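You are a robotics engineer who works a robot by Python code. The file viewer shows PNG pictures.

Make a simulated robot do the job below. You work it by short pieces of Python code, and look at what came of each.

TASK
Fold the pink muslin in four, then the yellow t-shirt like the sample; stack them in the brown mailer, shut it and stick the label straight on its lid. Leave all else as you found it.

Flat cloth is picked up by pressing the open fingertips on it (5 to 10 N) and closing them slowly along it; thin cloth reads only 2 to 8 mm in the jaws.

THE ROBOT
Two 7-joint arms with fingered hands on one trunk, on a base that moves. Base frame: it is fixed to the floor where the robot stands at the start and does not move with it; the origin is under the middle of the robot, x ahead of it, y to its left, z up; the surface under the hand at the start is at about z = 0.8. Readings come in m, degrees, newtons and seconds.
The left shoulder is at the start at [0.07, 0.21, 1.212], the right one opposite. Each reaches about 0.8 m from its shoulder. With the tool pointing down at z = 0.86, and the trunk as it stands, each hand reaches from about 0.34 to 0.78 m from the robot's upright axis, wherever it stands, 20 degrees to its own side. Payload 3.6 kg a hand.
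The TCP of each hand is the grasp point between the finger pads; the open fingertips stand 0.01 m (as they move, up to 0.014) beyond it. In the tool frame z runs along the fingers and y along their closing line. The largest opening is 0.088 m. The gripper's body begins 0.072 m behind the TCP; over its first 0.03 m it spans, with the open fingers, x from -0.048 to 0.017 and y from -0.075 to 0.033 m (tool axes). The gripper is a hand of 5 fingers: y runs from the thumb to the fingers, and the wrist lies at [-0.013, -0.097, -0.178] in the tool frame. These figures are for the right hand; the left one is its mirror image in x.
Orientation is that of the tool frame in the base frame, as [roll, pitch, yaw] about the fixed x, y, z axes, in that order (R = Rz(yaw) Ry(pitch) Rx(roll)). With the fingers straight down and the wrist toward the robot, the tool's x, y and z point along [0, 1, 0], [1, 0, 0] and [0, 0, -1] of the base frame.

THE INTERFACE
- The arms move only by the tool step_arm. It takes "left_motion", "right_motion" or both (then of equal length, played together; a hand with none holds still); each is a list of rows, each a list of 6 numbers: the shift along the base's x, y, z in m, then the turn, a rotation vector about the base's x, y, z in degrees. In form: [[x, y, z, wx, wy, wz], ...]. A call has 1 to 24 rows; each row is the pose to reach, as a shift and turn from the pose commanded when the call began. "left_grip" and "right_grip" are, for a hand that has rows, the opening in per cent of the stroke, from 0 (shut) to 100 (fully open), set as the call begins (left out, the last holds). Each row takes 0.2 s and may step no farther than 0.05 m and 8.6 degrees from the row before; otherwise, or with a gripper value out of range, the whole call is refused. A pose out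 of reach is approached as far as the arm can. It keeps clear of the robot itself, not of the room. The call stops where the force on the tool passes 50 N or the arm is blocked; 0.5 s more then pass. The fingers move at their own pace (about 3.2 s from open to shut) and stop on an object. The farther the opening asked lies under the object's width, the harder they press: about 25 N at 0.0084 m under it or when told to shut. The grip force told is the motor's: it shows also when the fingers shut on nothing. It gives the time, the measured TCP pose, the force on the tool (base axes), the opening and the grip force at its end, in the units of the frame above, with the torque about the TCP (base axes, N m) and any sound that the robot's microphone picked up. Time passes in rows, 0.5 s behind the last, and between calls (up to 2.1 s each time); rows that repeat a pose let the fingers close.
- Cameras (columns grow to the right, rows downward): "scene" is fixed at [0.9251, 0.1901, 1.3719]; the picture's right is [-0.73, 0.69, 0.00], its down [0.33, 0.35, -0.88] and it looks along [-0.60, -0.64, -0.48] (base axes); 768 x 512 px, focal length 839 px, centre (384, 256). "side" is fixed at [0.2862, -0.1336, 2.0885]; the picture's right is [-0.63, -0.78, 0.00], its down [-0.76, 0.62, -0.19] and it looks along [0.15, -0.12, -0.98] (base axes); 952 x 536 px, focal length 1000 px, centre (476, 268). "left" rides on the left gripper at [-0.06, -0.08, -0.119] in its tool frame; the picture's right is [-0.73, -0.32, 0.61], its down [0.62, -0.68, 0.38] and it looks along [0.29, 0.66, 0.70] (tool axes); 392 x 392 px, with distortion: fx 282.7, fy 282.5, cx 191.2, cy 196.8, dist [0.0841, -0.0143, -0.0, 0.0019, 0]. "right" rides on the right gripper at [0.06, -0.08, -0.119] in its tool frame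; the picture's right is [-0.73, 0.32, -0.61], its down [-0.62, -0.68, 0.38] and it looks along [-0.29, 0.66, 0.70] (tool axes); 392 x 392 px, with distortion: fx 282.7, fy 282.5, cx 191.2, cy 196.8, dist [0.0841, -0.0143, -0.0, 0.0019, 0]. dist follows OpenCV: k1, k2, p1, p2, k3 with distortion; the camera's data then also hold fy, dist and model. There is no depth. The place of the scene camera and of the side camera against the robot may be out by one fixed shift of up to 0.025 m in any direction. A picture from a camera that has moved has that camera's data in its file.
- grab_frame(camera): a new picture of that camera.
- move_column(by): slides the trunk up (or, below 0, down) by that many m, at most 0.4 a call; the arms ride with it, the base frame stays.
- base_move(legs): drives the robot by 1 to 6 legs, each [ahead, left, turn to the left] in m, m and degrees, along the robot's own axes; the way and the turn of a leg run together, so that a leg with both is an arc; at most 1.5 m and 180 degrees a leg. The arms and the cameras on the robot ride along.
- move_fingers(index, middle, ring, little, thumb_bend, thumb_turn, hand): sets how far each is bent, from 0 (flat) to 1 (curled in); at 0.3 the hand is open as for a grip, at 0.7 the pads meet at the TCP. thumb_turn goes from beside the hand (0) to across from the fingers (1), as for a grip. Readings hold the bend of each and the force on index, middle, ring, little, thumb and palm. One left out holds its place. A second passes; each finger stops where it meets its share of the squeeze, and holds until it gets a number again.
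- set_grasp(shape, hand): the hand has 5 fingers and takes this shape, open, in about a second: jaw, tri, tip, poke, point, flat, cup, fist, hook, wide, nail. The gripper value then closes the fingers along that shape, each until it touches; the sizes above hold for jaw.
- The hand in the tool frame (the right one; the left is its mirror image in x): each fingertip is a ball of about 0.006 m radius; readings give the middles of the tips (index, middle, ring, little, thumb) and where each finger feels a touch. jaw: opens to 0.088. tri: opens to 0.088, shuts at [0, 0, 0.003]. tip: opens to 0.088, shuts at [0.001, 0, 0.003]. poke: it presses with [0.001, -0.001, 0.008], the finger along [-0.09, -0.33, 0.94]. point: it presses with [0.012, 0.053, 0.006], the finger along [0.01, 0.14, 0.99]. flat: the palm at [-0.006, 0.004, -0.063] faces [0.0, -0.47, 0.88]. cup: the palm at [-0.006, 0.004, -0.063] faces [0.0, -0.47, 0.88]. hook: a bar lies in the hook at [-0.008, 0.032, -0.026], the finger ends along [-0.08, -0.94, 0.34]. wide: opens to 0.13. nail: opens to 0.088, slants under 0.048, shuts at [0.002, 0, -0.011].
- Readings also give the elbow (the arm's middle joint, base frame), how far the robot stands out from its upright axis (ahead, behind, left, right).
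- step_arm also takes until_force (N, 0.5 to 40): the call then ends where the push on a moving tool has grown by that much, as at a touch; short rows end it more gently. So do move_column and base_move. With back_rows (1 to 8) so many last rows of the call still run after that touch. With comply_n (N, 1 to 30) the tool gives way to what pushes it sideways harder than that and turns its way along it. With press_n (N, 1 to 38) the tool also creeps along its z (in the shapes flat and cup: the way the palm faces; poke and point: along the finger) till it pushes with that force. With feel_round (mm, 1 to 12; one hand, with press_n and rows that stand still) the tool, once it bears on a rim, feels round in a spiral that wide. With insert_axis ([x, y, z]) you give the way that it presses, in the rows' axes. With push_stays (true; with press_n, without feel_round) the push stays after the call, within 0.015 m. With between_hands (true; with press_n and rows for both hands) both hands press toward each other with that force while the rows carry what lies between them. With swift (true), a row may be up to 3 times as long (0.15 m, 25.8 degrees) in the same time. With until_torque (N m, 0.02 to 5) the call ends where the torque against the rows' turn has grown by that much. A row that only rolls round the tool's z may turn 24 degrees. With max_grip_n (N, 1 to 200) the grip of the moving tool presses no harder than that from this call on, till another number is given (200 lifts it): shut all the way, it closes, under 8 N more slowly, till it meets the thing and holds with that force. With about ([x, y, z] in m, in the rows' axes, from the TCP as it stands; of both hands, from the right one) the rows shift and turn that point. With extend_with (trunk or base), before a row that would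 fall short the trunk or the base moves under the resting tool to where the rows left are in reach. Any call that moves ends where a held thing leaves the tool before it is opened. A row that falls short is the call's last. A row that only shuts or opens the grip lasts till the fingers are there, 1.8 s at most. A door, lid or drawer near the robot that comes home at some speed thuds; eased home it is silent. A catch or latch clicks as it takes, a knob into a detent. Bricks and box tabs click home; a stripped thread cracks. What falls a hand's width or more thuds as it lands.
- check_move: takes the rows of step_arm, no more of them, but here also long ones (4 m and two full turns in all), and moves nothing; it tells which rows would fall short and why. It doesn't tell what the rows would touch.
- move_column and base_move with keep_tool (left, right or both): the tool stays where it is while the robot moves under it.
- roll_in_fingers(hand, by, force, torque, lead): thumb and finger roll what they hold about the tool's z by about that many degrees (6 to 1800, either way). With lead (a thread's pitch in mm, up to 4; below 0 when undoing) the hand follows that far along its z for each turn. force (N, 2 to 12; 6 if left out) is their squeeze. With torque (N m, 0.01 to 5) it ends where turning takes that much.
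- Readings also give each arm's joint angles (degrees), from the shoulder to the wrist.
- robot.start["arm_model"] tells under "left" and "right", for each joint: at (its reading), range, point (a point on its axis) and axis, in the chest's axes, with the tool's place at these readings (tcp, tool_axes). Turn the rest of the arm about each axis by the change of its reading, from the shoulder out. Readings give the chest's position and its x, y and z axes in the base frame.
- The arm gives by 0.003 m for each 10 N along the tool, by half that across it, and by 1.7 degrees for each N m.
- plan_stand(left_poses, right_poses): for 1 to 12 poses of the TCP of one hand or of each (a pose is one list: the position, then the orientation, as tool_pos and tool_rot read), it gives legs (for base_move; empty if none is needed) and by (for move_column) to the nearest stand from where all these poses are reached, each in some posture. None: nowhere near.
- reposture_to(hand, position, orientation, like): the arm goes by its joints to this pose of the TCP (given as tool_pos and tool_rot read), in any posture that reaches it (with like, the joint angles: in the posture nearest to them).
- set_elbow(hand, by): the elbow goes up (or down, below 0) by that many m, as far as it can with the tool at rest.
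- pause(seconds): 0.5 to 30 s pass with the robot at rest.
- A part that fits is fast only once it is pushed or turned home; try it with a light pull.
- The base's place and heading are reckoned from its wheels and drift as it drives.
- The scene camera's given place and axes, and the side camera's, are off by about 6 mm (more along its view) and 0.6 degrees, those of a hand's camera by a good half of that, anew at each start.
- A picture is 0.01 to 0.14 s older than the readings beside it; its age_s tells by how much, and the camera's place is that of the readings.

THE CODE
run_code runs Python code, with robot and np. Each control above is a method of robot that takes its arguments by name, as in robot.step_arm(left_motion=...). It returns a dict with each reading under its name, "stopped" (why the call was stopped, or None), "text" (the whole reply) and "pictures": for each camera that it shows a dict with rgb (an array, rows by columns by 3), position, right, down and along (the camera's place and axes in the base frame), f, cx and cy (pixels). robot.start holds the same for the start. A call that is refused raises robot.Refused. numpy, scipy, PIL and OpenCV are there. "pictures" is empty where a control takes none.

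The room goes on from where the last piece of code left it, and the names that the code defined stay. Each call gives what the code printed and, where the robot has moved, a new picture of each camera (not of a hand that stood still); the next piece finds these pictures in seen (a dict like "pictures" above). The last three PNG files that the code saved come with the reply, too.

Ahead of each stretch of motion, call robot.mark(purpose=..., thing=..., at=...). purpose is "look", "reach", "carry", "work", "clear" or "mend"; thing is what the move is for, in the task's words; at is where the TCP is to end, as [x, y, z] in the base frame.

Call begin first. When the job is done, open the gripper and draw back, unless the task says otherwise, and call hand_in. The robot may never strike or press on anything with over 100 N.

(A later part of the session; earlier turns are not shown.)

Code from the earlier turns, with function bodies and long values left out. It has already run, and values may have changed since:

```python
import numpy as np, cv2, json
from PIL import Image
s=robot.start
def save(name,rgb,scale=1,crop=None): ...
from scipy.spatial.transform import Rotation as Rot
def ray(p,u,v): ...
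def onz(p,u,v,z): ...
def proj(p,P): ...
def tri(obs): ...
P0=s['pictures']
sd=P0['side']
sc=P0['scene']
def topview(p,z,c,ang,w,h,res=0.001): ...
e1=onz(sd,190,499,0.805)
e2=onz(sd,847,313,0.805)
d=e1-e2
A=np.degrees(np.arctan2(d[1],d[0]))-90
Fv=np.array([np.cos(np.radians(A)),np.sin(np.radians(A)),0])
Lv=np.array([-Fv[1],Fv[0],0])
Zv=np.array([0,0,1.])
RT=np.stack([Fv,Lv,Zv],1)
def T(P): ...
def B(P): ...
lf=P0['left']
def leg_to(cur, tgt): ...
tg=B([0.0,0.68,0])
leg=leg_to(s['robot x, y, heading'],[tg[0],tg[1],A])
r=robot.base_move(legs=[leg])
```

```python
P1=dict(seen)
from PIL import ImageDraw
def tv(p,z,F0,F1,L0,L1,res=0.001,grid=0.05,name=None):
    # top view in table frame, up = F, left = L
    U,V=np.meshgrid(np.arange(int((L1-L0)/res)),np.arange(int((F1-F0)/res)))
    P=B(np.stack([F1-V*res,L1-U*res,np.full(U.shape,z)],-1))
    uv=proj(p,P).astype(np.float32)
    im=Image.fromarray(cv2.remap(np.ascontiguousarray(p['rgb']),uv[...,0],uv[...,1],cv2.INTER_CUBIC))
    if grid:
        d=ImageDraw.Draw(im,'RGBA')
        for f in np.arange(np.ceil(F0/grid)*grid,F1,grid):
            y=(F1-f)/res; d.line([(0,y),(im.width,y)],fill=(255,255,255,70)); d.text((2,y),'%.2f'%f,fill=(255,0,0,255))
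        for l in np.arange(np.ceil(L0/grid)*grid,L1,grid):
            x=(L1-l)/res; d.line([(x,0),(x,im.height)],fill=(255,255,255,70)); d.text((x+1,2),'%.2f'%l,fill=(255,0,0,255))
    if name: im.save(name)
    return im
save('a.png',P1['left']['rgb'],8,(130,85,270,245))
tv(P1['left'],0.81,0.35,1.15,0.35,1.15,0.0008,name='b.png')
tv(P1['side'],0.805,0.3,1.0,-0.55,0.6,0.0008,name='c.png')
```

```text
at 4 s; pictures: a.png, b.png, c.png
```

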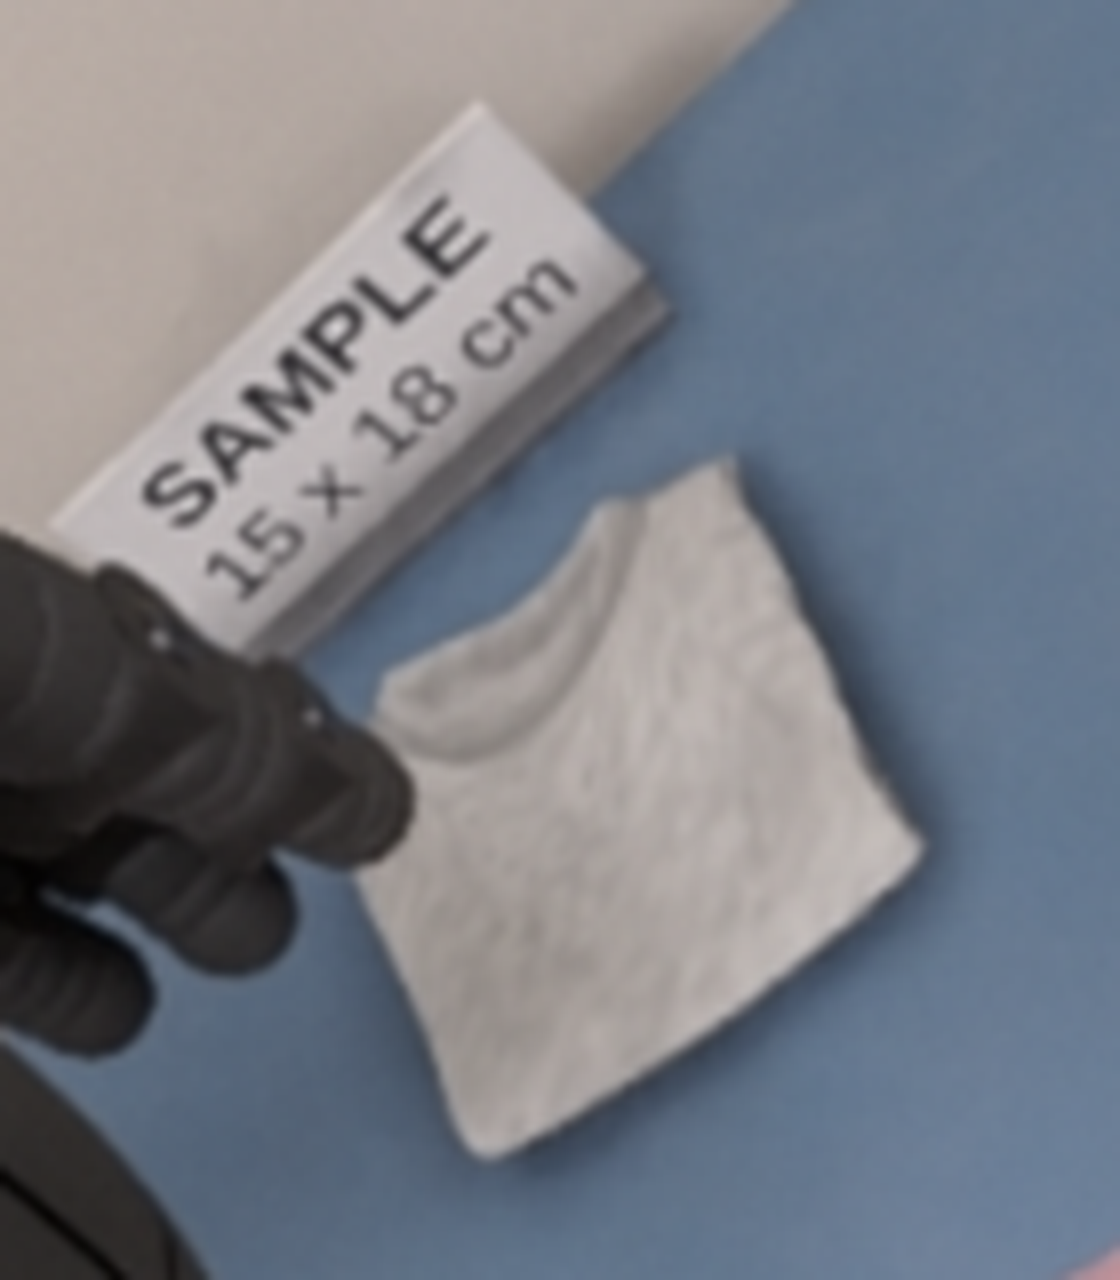

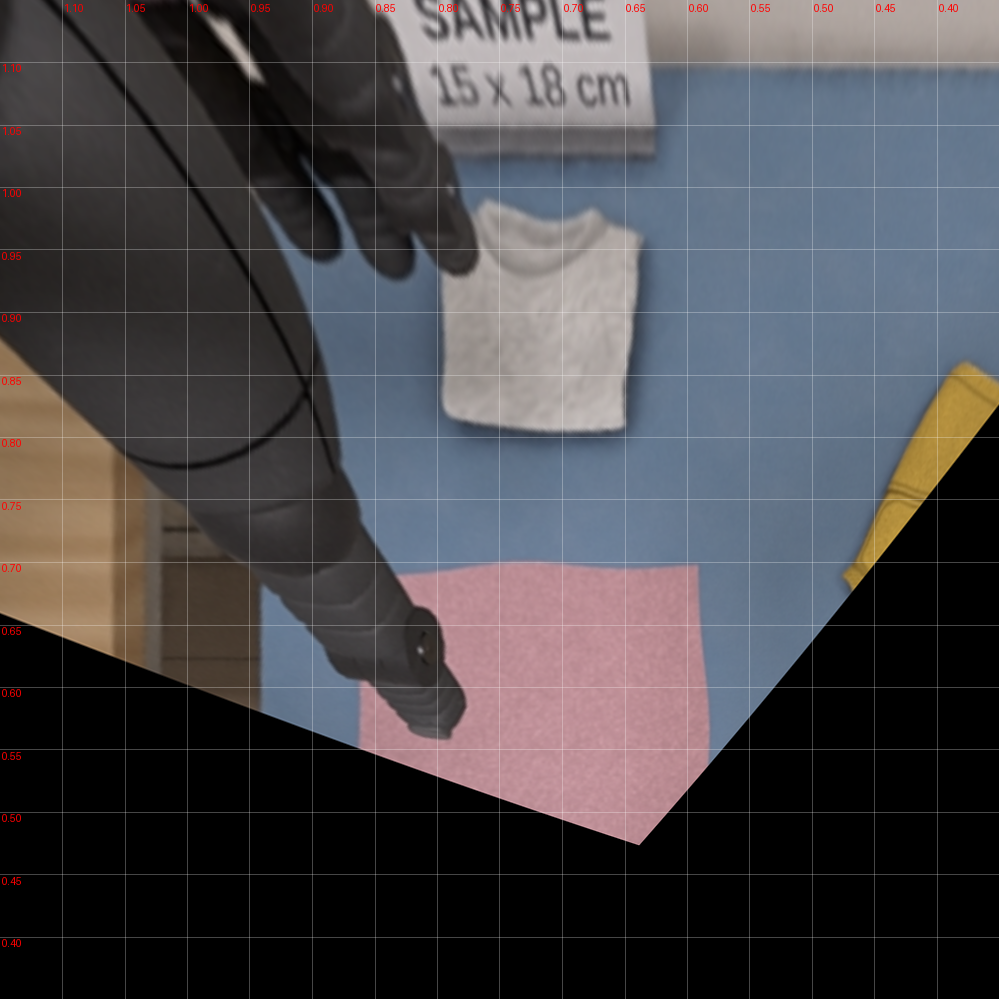

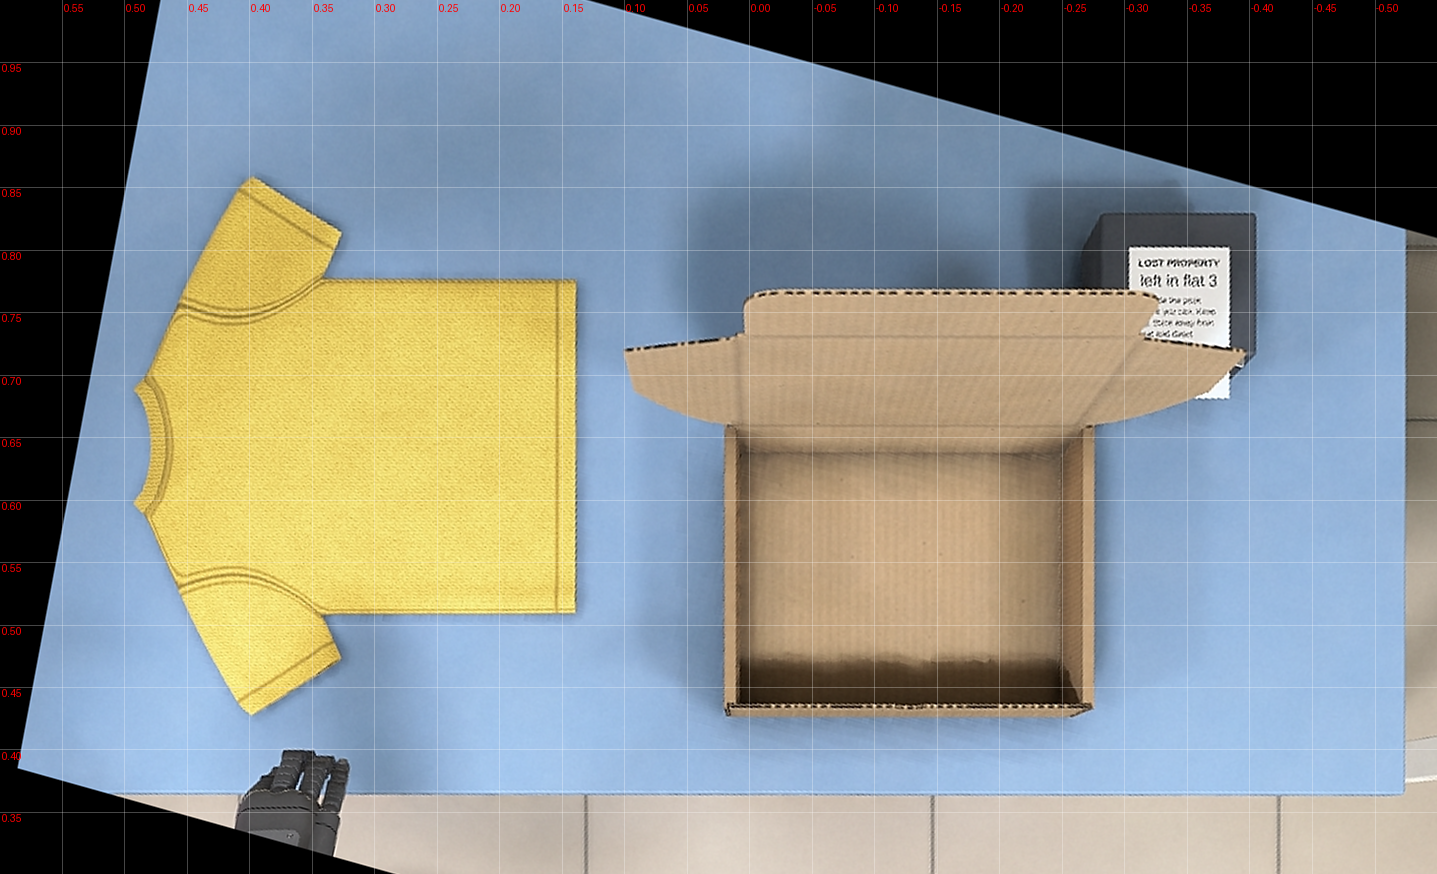

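```python
from scipy.interpolate import CubicSpline, PchipInterpolator
from scipy.spatial.transform import Slerp
R0=np.array([[0,1,0],[1,0,0],[0,0,-1.]]).T
def RR(yaw=0,tilt=0,roll=0):
    # table-frame tool orientation; tilt>0: fingers point ahead; roll>0: fingers point to the left
    return Rot.from_euler('z',yaw,degrees=True).as_matrix()@Rot.from_euler('x',roll,degrees=True).as_matrix()@Rot.from_euler('y',-tilt,degrees=True).as_matrix()@R0
S={'r':r}
def cur(h):
    r=S['r']; return T(r[h+'_tool_pos']), RT.T@Rot.from_euler('xyz',r[h+'_tool_rot'],degrees=True).as_matrix()
def dense(h,wps,start=None,smooth=True):
    p0,Ra=start or cur(h)
    ps=[p0]+[np.array(w[0],float) for w in wps]; Rs=[Ra]
    for w in wps: Rs.append(w[1] if len(w)>1 and w[1] is not None else Rs[-1])
    ps=np.array(ps); rots=Rot.from_matrix(np.array(Rs))
    seg=np.array([max(np.linalg.norm(ps[i+1]-ps[i]),np.degrees((rots[i+1]*rots[i].inv()).magnitude())*0.05/8.6,1e-4) for i in range(len(ps)-1)])
    return ps,rots,seg
def rows_for(paths,step=0.035,n=None,ease=True,smooth=True,hold=0,nmax=24):
    D={h:dense(h,w) for h,w in paths.items()}
    same=len({len(D[h][2]) for h in D})==1
    if same:
        sg=np.max([D[h][2] for h in D],0); segs={h:sg for h in D}
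    else: segs={h:D[h][2] for h in D}
    tot=max(segs[h].sum() for h in D)
    N=n or max(1,int(np.ceil(tot/step*(1.2 if ease else 1))))
    while True:
        t=np.arange(1,N+1)/N
        if ease and N>=4:
            k=0.2; vm=1/(1-k*0.8)
            tt=np.linspace(0,1,1001); v=np.minimum(1,0.2+0.8*np.minimum(tt,1-tt)/k); c=np.concatenate([[0],np.cumsum((v[1:]+v[:-1])/2)]); t=np.interp(t,tt,c/c[-1])
        out={};ok=True
        for h in D:
            ps,rots,_=D[h]; u=np.concatenate([[0],np.cumsum(segs[h])]);u/=u[-1]
            P=PchipInterpolator(u,ps)(t) if smooth and len(ps)>2 else np.stack([np.interp(t,u,ps[:,i]) for i in range(3)],1)
            Q=Slerp(u,rots)(np.clip(t,0,1))
            rv=(Q*rots[0].inv()).as_rotvec(degrees=True)
            rows=np.hstack([B(P-ps[0]),B(rv)])
            dp=np.linalg.norm(np.diff(np.vstack([ps[0],P]),axis=0),axis=1).max()
            QQ=Rot.concatenate([rots[0],Q]); dr=np.degrees((QQ[1:]*QQ[:-1].inv()).magnitude()).max()
            if dp>0.0495 or dr>8.5: ok=False
            rows=np.vstack([rows]+[rows[-1:]]*hold)
            out[h+'_motion']=np.round(rows,5).tolist()
        if ok: break
        N+=1
    if N+hold>nmax: raise ValueError('too many rows %d'%N)
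    return out
def brief(r=None):
    r=r or S['r']
    print('t',r['time'],'stopped',r['stopped'],'base',T(list(r['robot x, y, heading'][:2])+[0])[:2],r['robot x, y, heading'][2]-A,'chest z',r['chest position'][2])
    for h in ('left','right'):
        Rm=RT.T@Rot.from_euler('xyz',r[h+'_tool_rot'],degrees=True).as_matrix()
        e=Rot.from_matrix(Rm@R0.T).as_euler('yxz',degrees=True)
        print(h,T(r[h+'_tool_pos']),'yaw %.1f tilt %.1f roll %.1f'%(e[2],-e[0],e[1]),'F',np.round(T(r[h+'_ft_force']),1),'w',r[h+'_gripper_width'],'g',r[h+'_grasp_force'],'ff',r[h+'_finger forces'],'q',r[h+'_joint angles'])
    ex=[l for l in r['text'].split('\n') if not l.startswith(('left_','right_','time','trunk','robot x','stands','chest'))]
    if ex: print(ex)
def go(left=None,right=None,step=0.035,n=None,ease=True,smooth=True,hold=0,quiet=False,**kw):
    paths={h:w for h,w in (('left',left),('right',right)) if w is not None}
    r=robot.step_arm(**rows_for(paths,step,n,ease,smooth,hold),**kw); S['r']=r
    if not quiet: brief()
    return r
def chk(left=None,right=None,step=0.05):
    paths={h:w for h,w in (('left',left),('right',right)) if w is not None}
    out={}
    n=max(len(w) for w in paths.values())
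    for h,w in paths.items():
        p0,Ra=cur(h); rows=[];Rl=Ra
        for x in w:
            Rl=x[1] if len(x)>1 and x[1] is not None else Rl
            rows.append(np.concatenate([B(np.array(x[0])-p0),B(Rot.from_matrix(Rl@Ra.T).as_rotvec(degrees=True))]).tolist())
        rows+= [rows[-1]]*(n-len(rows)); out[h+'_motion']=rows
    r=robot.check_move(**out); print(r['text']); return r
def mark(purpose,thing,at): robot.mark(purpose=purpose,thing=thing,at=[round(float(x),3) for x in B(at)])
brief()
c=chk(left=[([0.66,0.835,0.88],RR()),([0.675,0.835,0.81],),([0.55,0.835,0.91],RR(0,15)),([0.43,0.835,0.825],RR(0,35)),([0.38,0.835,0.86],RR(0,35))],
      right=[([0.66,0.615,0.88],RR()),([0.675,0.615,0.81],),([0.55,0.615,0.91],RR(0,15)),([0.43,0.615,0.825],RR(0,35)),([0.38,0.615,0.86],RR(0,35))])
# table height from the two left pictures and the right one
print(T(tri([(P0['left'],203.5,165.5),(P1['left'],358.5,72)])[0]))
tv(P1['right'],0.805,0.25,1.0,-0.1,0.7,0.0008,name='b.png')
```

```text
t 3.6 stopped None base [-0.0094  0.6596] 0.7686314859195349 chest z 1.212
left [0.554  0.6304 1.1327] yaw 0.8 tilt -0.2 roll 0.0 F [-0.2 -0.4  0.6] w 0.0877 g 0.0 ff [0.0, 0.1, 0.1, 0.0, 0.0, 0.0] q [120.2, 10.0, -110.2, 88.8, 83.3, -68.7, 81.3]
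right [0.3213 0.2898 0.9893] yaw 0.7 tilt -0.2 roll 0.0 F [ 0.  -0.1  0.7] w 0.0877 g 0.0 ff [0.0, 0.0, 0.0, 0.0, 0.0, 0.0] q [-38.4, 46.8, 48.3, 143.9, 58.9, -80.9, 17.0]
every row is in reach
left fingertips at the last pose, as now bent (base frame): [[0.714, 0.594, 0.887], [0.721, 0.607, 0.887], [0.725, 0.62, 0.89], [0.72, 0.637, 0.902], [0.641, 0.631, 0.831]]
right fingertips at the last pose, as now bent (base frame): [[0.631, 0.402, 0.887], [0.626, 0.388, 0.887], [0.619, 0.376, 0.889], [0.604, 0.368, 0.901], [0.554, 0.429, 0.831]]
[0.8465 0.3874 0.8265]
at 4 s; pictures: scene, side, b.png
```

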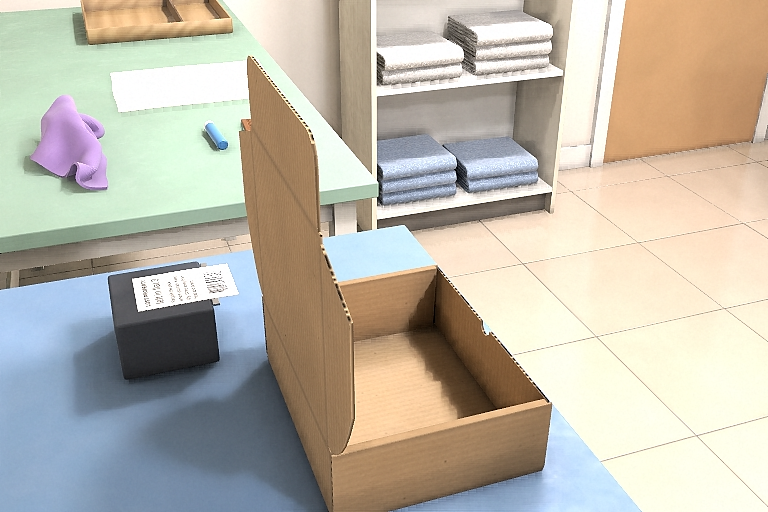

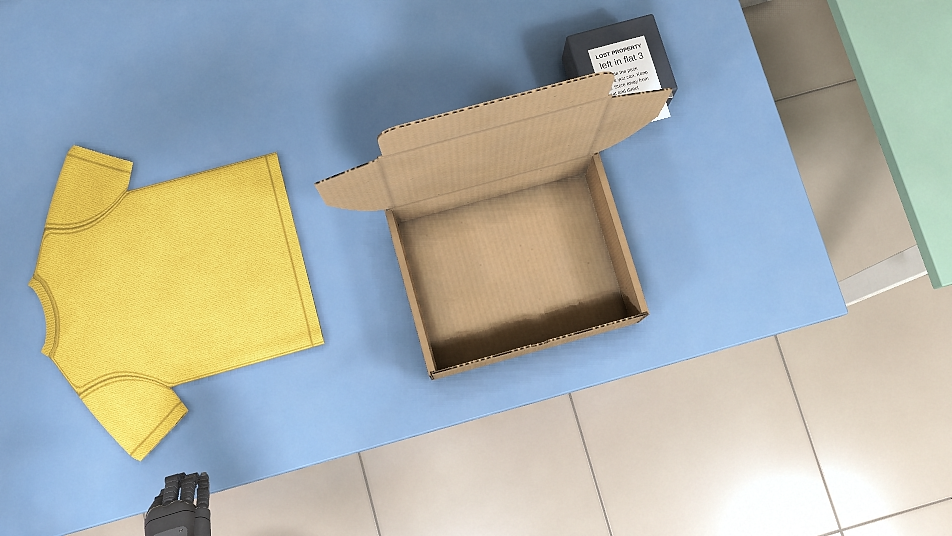

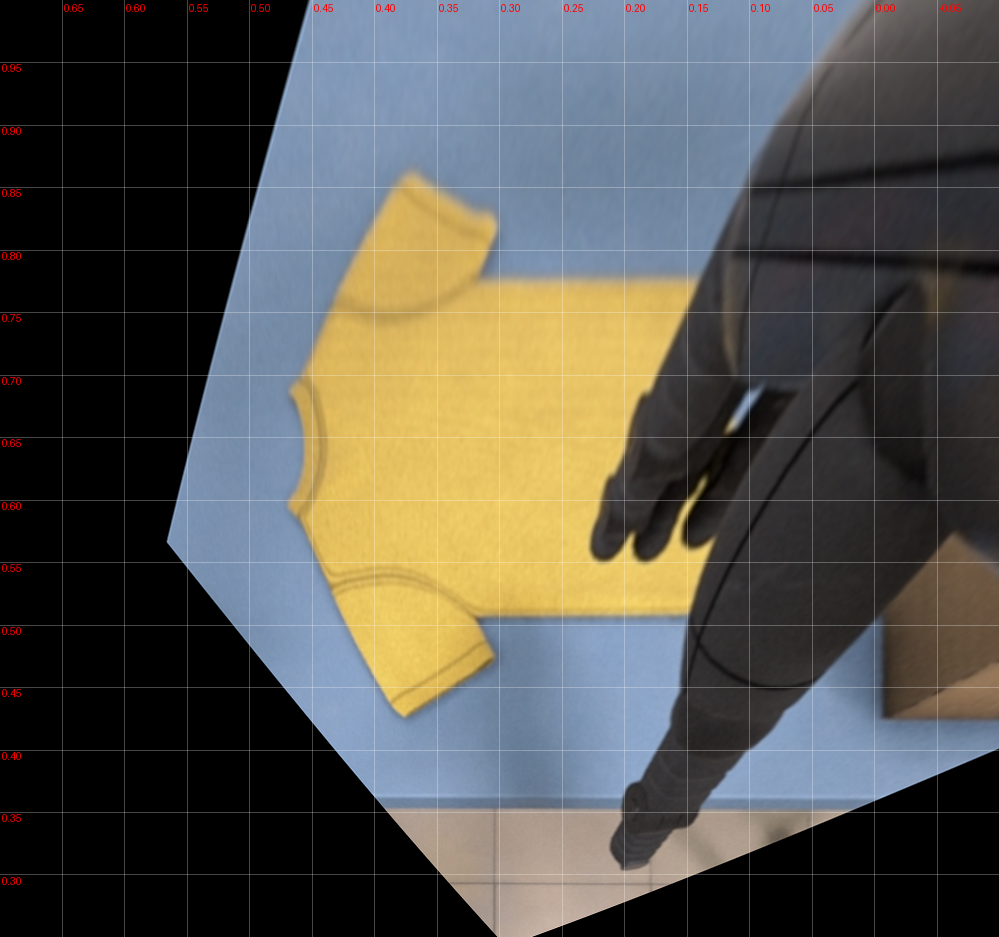

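```python
mark('reach','pink muslin',[0.675,0.725,0.82])
go(left=[([0.585,0.76,1.0],RR())],right=[([0.46,0.53,0.98],RR())],step=0.045,left_grip=45,right_grip=45)
P2=S['r']['pictures']
a=tv(P2['left'],0.81,0.35,0.8,0.5,0.95,0.0007);b=tv(P2['right'],0.81,0.35,0.8,0.5,0.95,0.0007)
def side(ims,name):
    W=sum(i.width for i in ims);H=max(i.height for i in ims);o=Image.new('RGB',(W,H));x=0
    for i in ims:o.paste(i,(x,0));x+=i.width
    o.save(name)
side([a,b],'a.png')
```

```text
t 5.1 stopped None base [-0.0096  0.6591] 0.7686314859195349 chest z 1.212
left [0.5545 0.6385 1.1249] yaw 0.8 tilt -0.2 roll 0.1 F [ 0.5 -0.6  0.5] w 0.0397 g 0.0 ff [0.0, 0.1, 0.1, 0.0, 0.0, 0.1] q [119.7, 11.8, -111.0, 90.5, 82.1, -67.8, 81.7]
right [0.3266 0.2943 0.988 ] yaw 0.7 tilt -0.1 roll 0.1 F [-0.1 -0.3  0.7] w 0.04 g 0.0 ff [0.0, 0.0, 0.0, 0.0, 0.1, 0.0] q [-38.9, 49.6, 46.4, 144.1, 57.8, -79.3, 20.4]
['right hand out of reach, approached as far as the arm can: row 1 (row 1: joint 4, 6 at its end (1 is at the shoulder); short by 0.01 m and 0.0 degrees)', "left joints allow a turn about the tool's z of: [110.0, -50.0]", "right joints allow a turn about the tool's z of: [0.0, -90.0]"]
Traceback (most recent call last):
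  File "code7", line 5, in <module>
    a=tv(P2['left'],0.81,0.35,0.8,0.5,0.95,0.0007);b=tv(P2['right'],0.81,0.35,0.8,0.5,0.95,0.0007)
         ~~^^^^^^^^
KeyError: 'left'
at 5 s; pictures: scene, right, left, side
```

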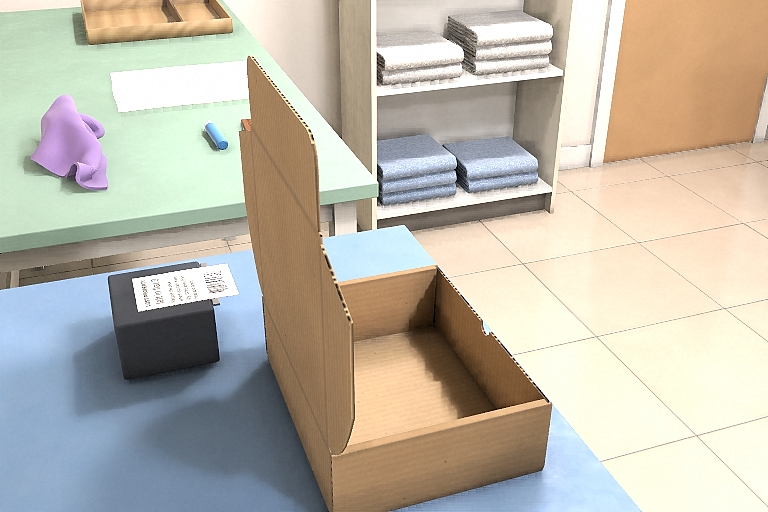

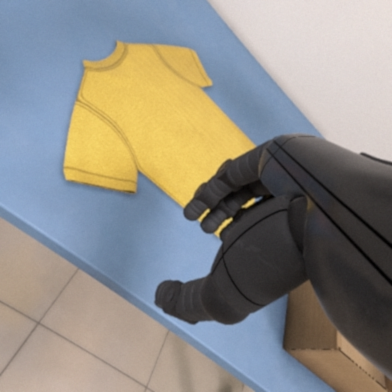

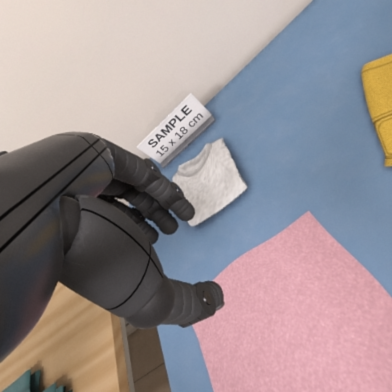

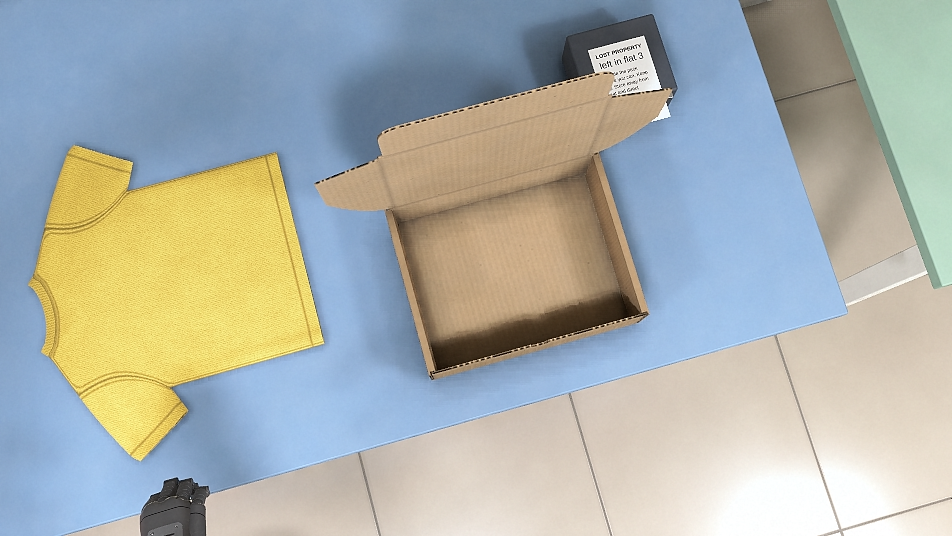

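```python
def test(left=None,right=None,step=0.035,n=None,ease=True,smooth=True,hold=0):
    paths={h:w for h,w in (('left',left),('right',right)) if w is not None}
    rows=rows_for(paths,step,n,ease,smooth,hold)
    c=robot.check_move(**rows); t=c['text'].split('\n')
    t=[l for l in t if 'fingertips' not in l]
    return rows,('every row is in reach' in c['text']),t
def go(left=None,right=None,step=0.035,n=None,ease=True,smooth=True,hold=0,quiet=False,force=False,**kw):
    rows,ok,t=test(left,right,step,n,ease,smooth,hold)
    if not ok and not force: raise RuntimeError('not in reach: %s'%t)
    r=robot.step_arm(**rows,**kw); S['r']=r
    if not quiet: brief()
    return r
def pic(c): return robot.grab_frame(camera=c)['pictures'][c]
def side(ims,name):
    W=sum(i.width for i in ims);H=max(i.height for i in ims);o=Image.new('RGB',(W,H));x=0
    for i in ims:o.paste(i,(x,0));x+=i.width
    o.save(name)
def big(p,k=2,crop=None):
    im=Image.fromarray(p['rgb'])
    if crop: im=im.crop(crop)
    return im.resize((int(im.width*k),int(im.height*k)),Image.LANCZOS)
for w in ([([0.39,0.32,0.965],RR()),([0.48,0.52,0.95],RR())],[([0.48,0.52,0.95],RR())],[([0.42,0.33,0.96],RR()),([0.50,0.52,0.95],RR())]):
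    print(test(right=w,step=0.045)[1:])
```

```text
(True, ['every row is in reach'])
(False, ['right hand would fall short: row 2 (row 2: joint 4 at its end (1 is at the shoulder); short by 0.038 m and 0.0 degrees; another posture of the arm reaches the last pose; with extend_with the robot looks for a place from which the rows are in reach)'])
(True, ['every row is in reach'])
at 5 s; pictures: scene, side
```

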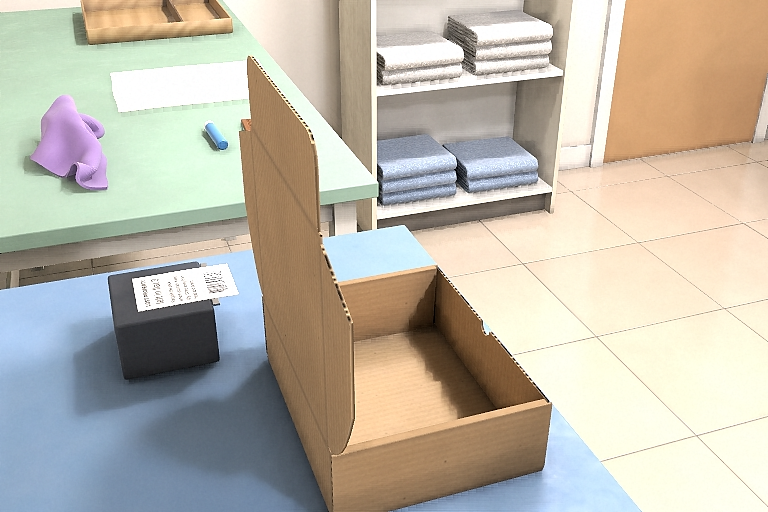

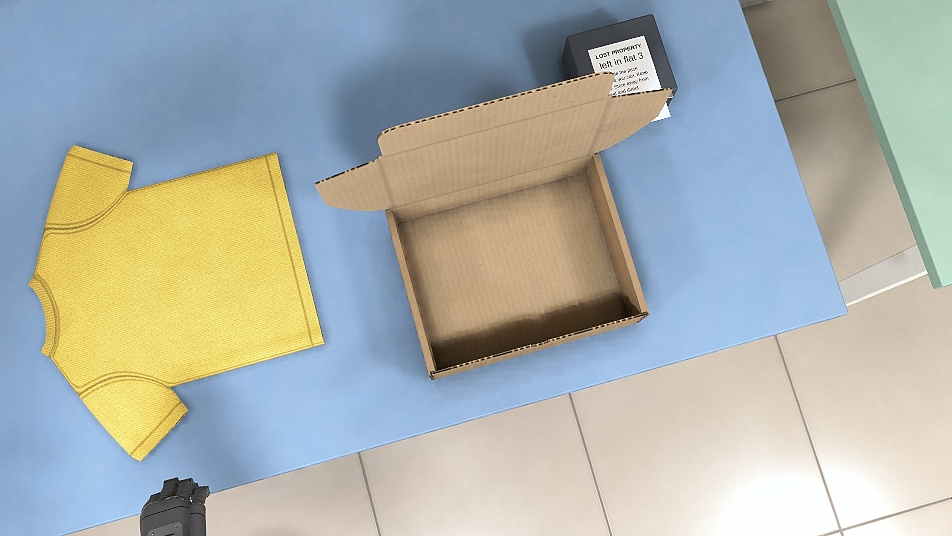

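```python
go(left=[([0.565,0.70,1.075],RR()),([0.585,0.80,0.985],RR())],right=[([0.395,0.33,0.965],RR()),([0.48,0.53,0.95],RR())],step=0.045)
P2={c:pic(c) for c in ('left','right')}
a=tv(P2['left'],0.81,0.35,0.8,0.5,0.95,0.0007);b=tv(P2['right'],0.81,0.35,0.8,0.5,0.95,0.0007)
side([a,b],'a.png')
```

```text
t 8.0 stopped None base [-0.0096  0.6591] 0.7686314859195349 chest z 1.2119
left [0.5845 0.8    0.9849] yaw 0.3 tilt -0.2 roll 0.1 F [-0.4 -0.4  0.8] w 0.0397 g 0.0 ff [0.0, 0.0, 0.0, 0.1, 0.1, 0.0] q [108.8, 33.1, -124.5, 99.3, 61.8, -51.0, 80.8]
right [0.4793 0.5311 0.9506] yaw 0.1 tilt -0.2 roll 0.2 F [-0.1 -0.   0.3] w 0.0394 g 0.1 ff [0.1, 0.1, 0.1, 0.0, 0.1, 0.0] q [70.1, 48.6, -83.9, 124.1, 38.1, -81.0, 78.4]
["left joints allow a turn about the tool's z of: [30.0, -80.0]", "right joints allow a turn about the tool's z of: [110.0, -160.0]"]
at 8 s; pictures: scene, right, left, side, a.png
```

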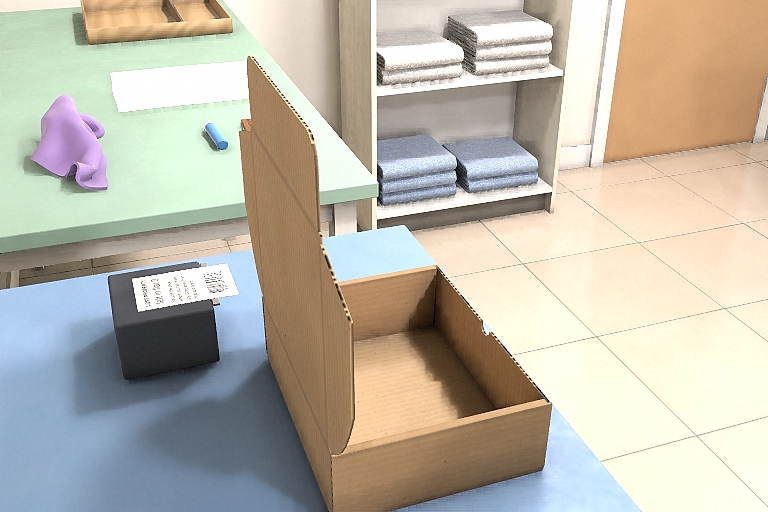

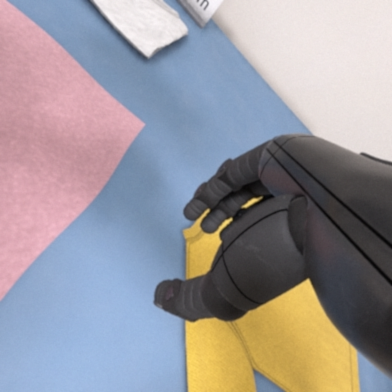

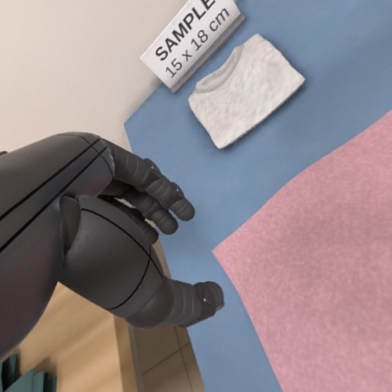

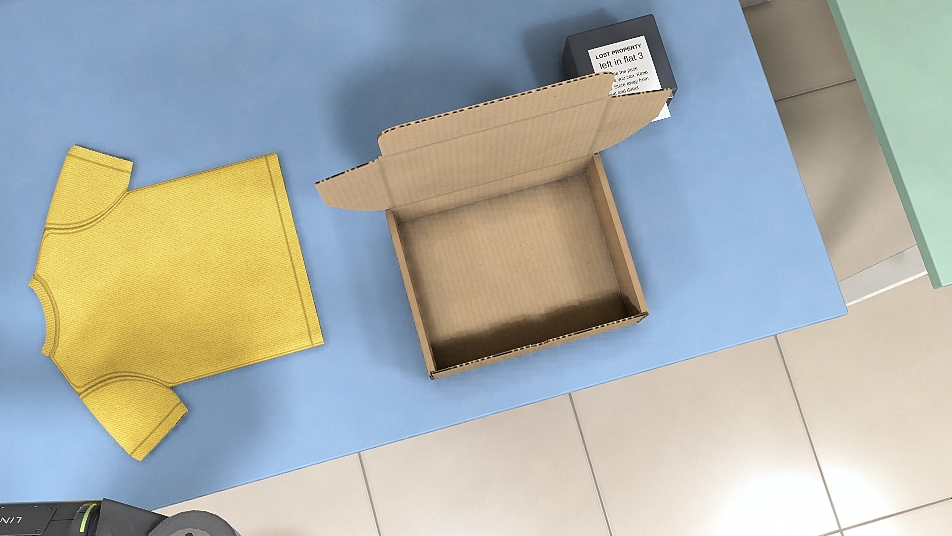

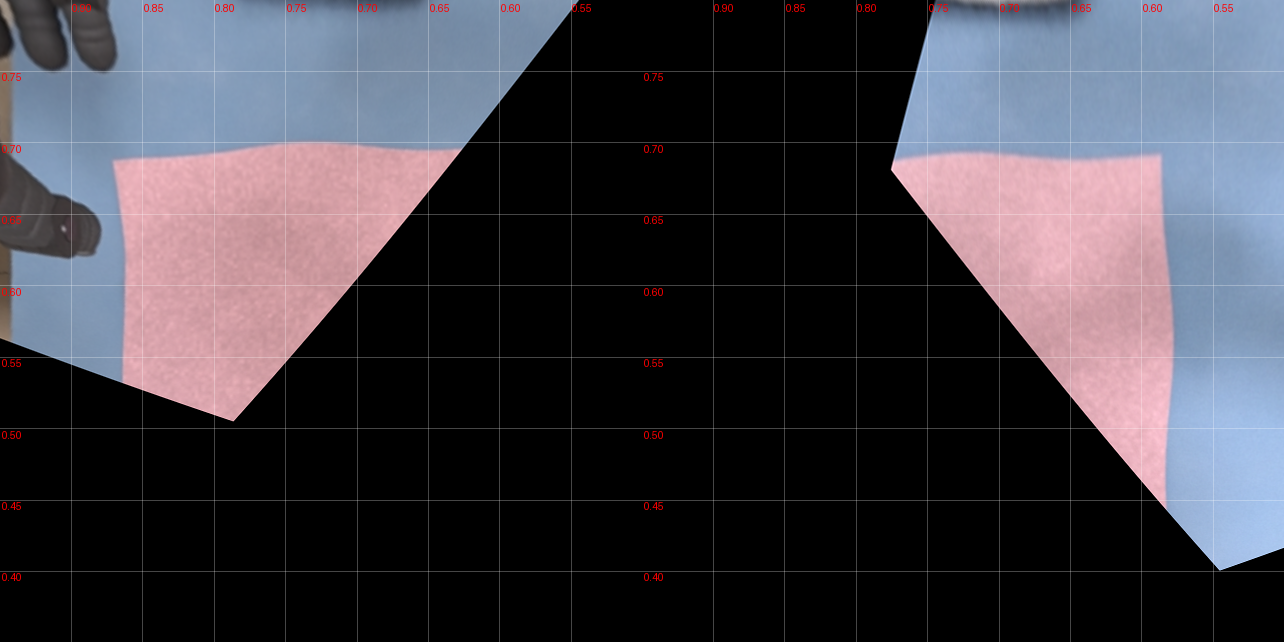

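```python
print(T(tri([(P1['left'],306,215.5),(P2['right'],145,124.5)])[0]), T(tri([(P1['left'],245,191),(P2['left'],305,79)])[0]))
go(left=[([0.635,0.832,0.90],RR()),([0.655,0.840,0.842],RR())],right=[([0.62,0.605,0.895],RR()),([0.660,0.615,0.842],RR())],step=0.04)
P3={c:pic(c) for c in ('left','right')}
a=tv(P3['left'],0.81,0.55,0.75,0.72,0.92,0.0003,grid=0.02);b=tv(P3['right'],0.81,0.55,0.75,0.53,0.73,0.0003,grid=0.02)
side([a,b],'a.png')
print(S['r']['left_fingertips'],S['r']['right_fingertips'])
```

```text
[0.6992 0.589  0.8029] [0.8053 0.6502 0.8149]
t 11.0 stopped None base [-0.0096  0.6591] 0.7686314859195349 chest z 1.2116
left [0.6555 0.8389 0.8416] yaw -0.2 tilt 0.3 roll -0.1 F [-0.4 -0.2  0.6] w 0.0397 g 0.2 ff [0.1, 0.0, 0.0, 0.1, 0.0, 0.1] q [85.7, 25.6, -122.2, 67.4, 57.6, -34.0, 70.2]
right [0.6602 0.6155 0.8418] yaw 0.2 tilt 0.1 roll -0.2 F [-0.8 -0.1  0.3] w 0.0394 g 0.0 ff [0.0, 0.1, 0.0, 0.1, 0.0, 0.1] q [71.0, 12.9, -93.9, 58.2, 43.2, -52.3, 64.7]
["left joints allow a turn about the tool's z of: [10.0, -70.0]", "right joints allow a turn about the tool's z of: [50.0, -30.0]"]
[[-0.0052, 0.0262, 0.0035], [0.009, 0.0258, 0.0035], [0.0234, 0.0272, 0.0002], [0.0356, 0.0278, -0.0105], [-0.0005, -0.0268, 0.0021]] [[0.0055, 0.0248, 0.0028], [-0.0082, 0.0262, 0.003], [-0.0227, 0.026, 0.0005], [-0.0364, 0.0286, -0.0101], [0.0002, -0.0256, 0.0036]]
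at 11 s; pictures: scene, right, left, side, a.png
```

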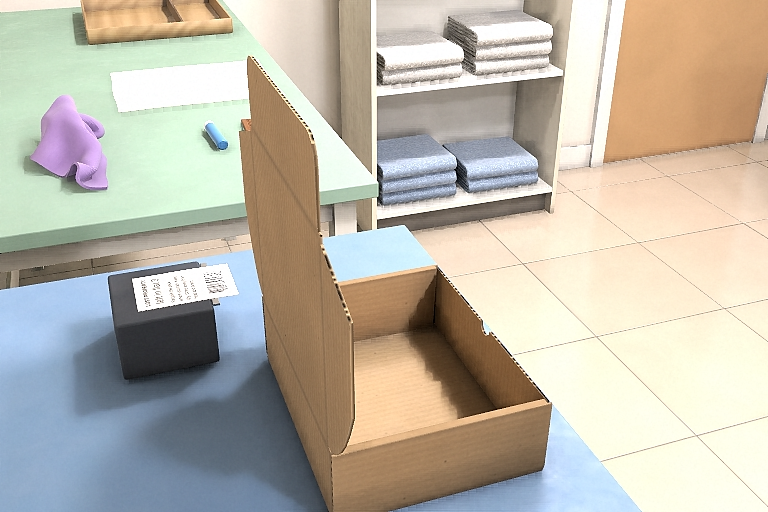

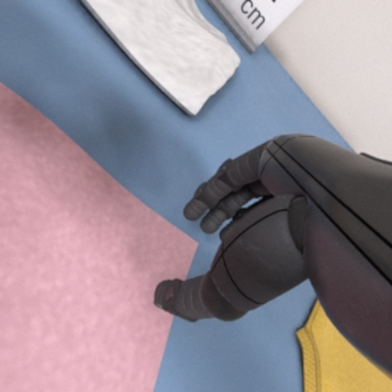

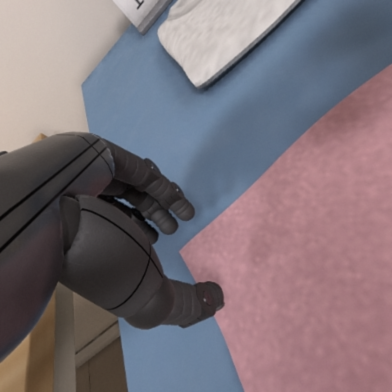

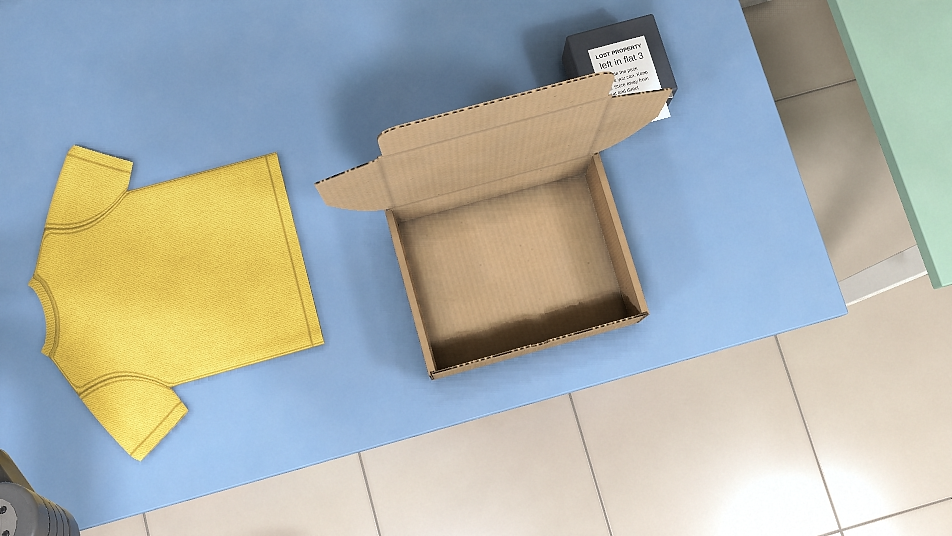

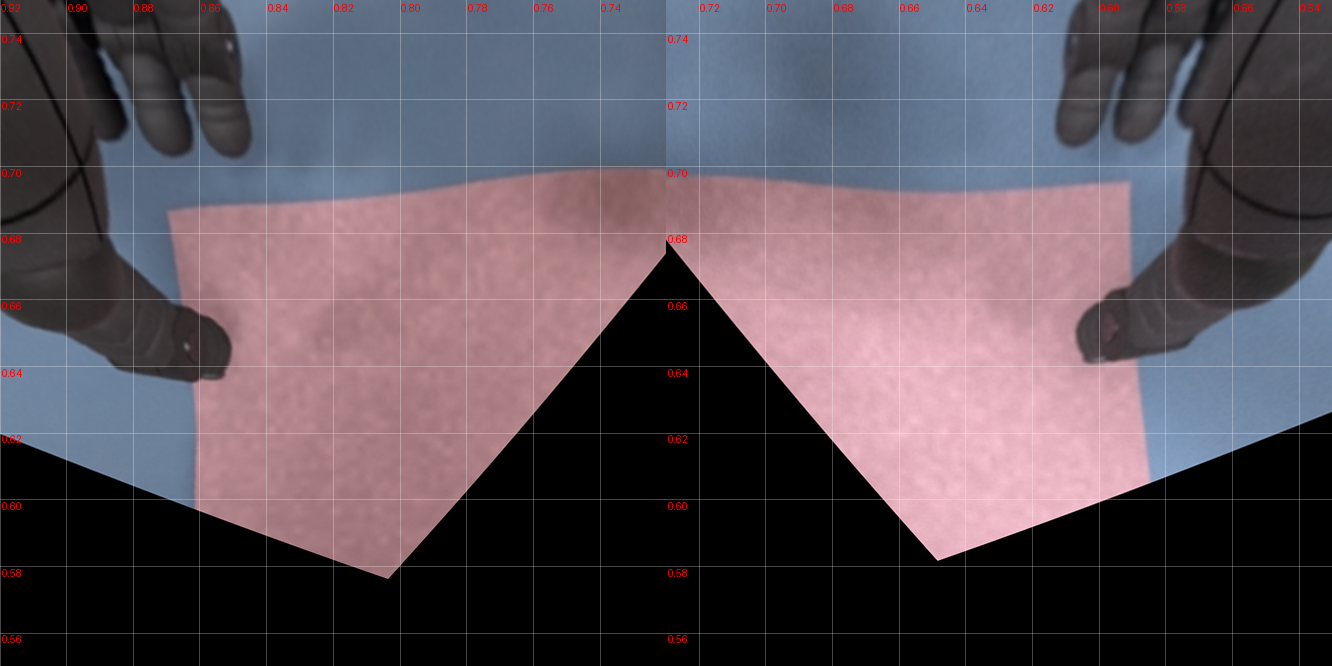

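```python
go(left=[([0.657,0.840,0.806],RR())],right=[([0.663,0.617,0.806],RR())],n=6,ease=False,until_force=4)
P4={c:pic(c) for c in ('left','right')}
side([big(P4['left']),big(P4['right'])],'a.png')
print(S['r']['left_fingertips'],S['r']['right_fingertips'])
```

```text
t 13.2 stopped stopped in row 6 (right hand): the force on the tool changed by as much as was asked; the commanded pose now lies on the row's line, as far along as the tool got base [-0.0096  0.6591] 0.7686314859195349 chest z 1.212
left [0.6571 0.84   0.8104] yaw -0.3 tilt 0.2 roll -0.1 F [-0.  -0.2  1.2] w 0.0397 g 0.0 ff [0.1, 0.0, 0.0, 0.0, 0.1, 0.1] q [81.7, 23.0, -123.2, 61.4, 57.2, -30.5, 70.3]
right [0.6625 0.6171 0.8104] yaw 0.2 tilt -0.0 roll -0.2 F [-0.2 -0.4  1.4] w 0.0397 g 0.2 ff [0.1, 0.0, 0.0, 0.0, 0.0, 0.0] q [67.7, 9.5, -93.8, 50.6, 42.0, -47.9, 63.3]
["left joints allow a turn about the tool's z of: [10.0, -60.0]", "right joints allow a turn about the tool's z of: [40.0, -30.0]", "stopped in row 6 (right hand): the force on the tool changed by as much as was asked; the commanded pose now lies on the row's line, as far along as the tool got"]
[[-0.0055, 0.0247, 0.0032], [0.0087, 0.0251, 0.0031], [0.0234, 0.0272, 0.0002], [0.0356, 0.0278, -0.0105], [-0.0005, -0.0268, 0.0021]] [[0.0055, 0.0248, 0.0028], [-0.0082, 0.0262, 0.003], [-0.0227, 0.026, 0.0005], [-0.0364, 0.0286, -0.0101], [0.0002, -0.0256, 0.0036]]
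at 13 s; pictures: scene, right, left, side, a.png
```

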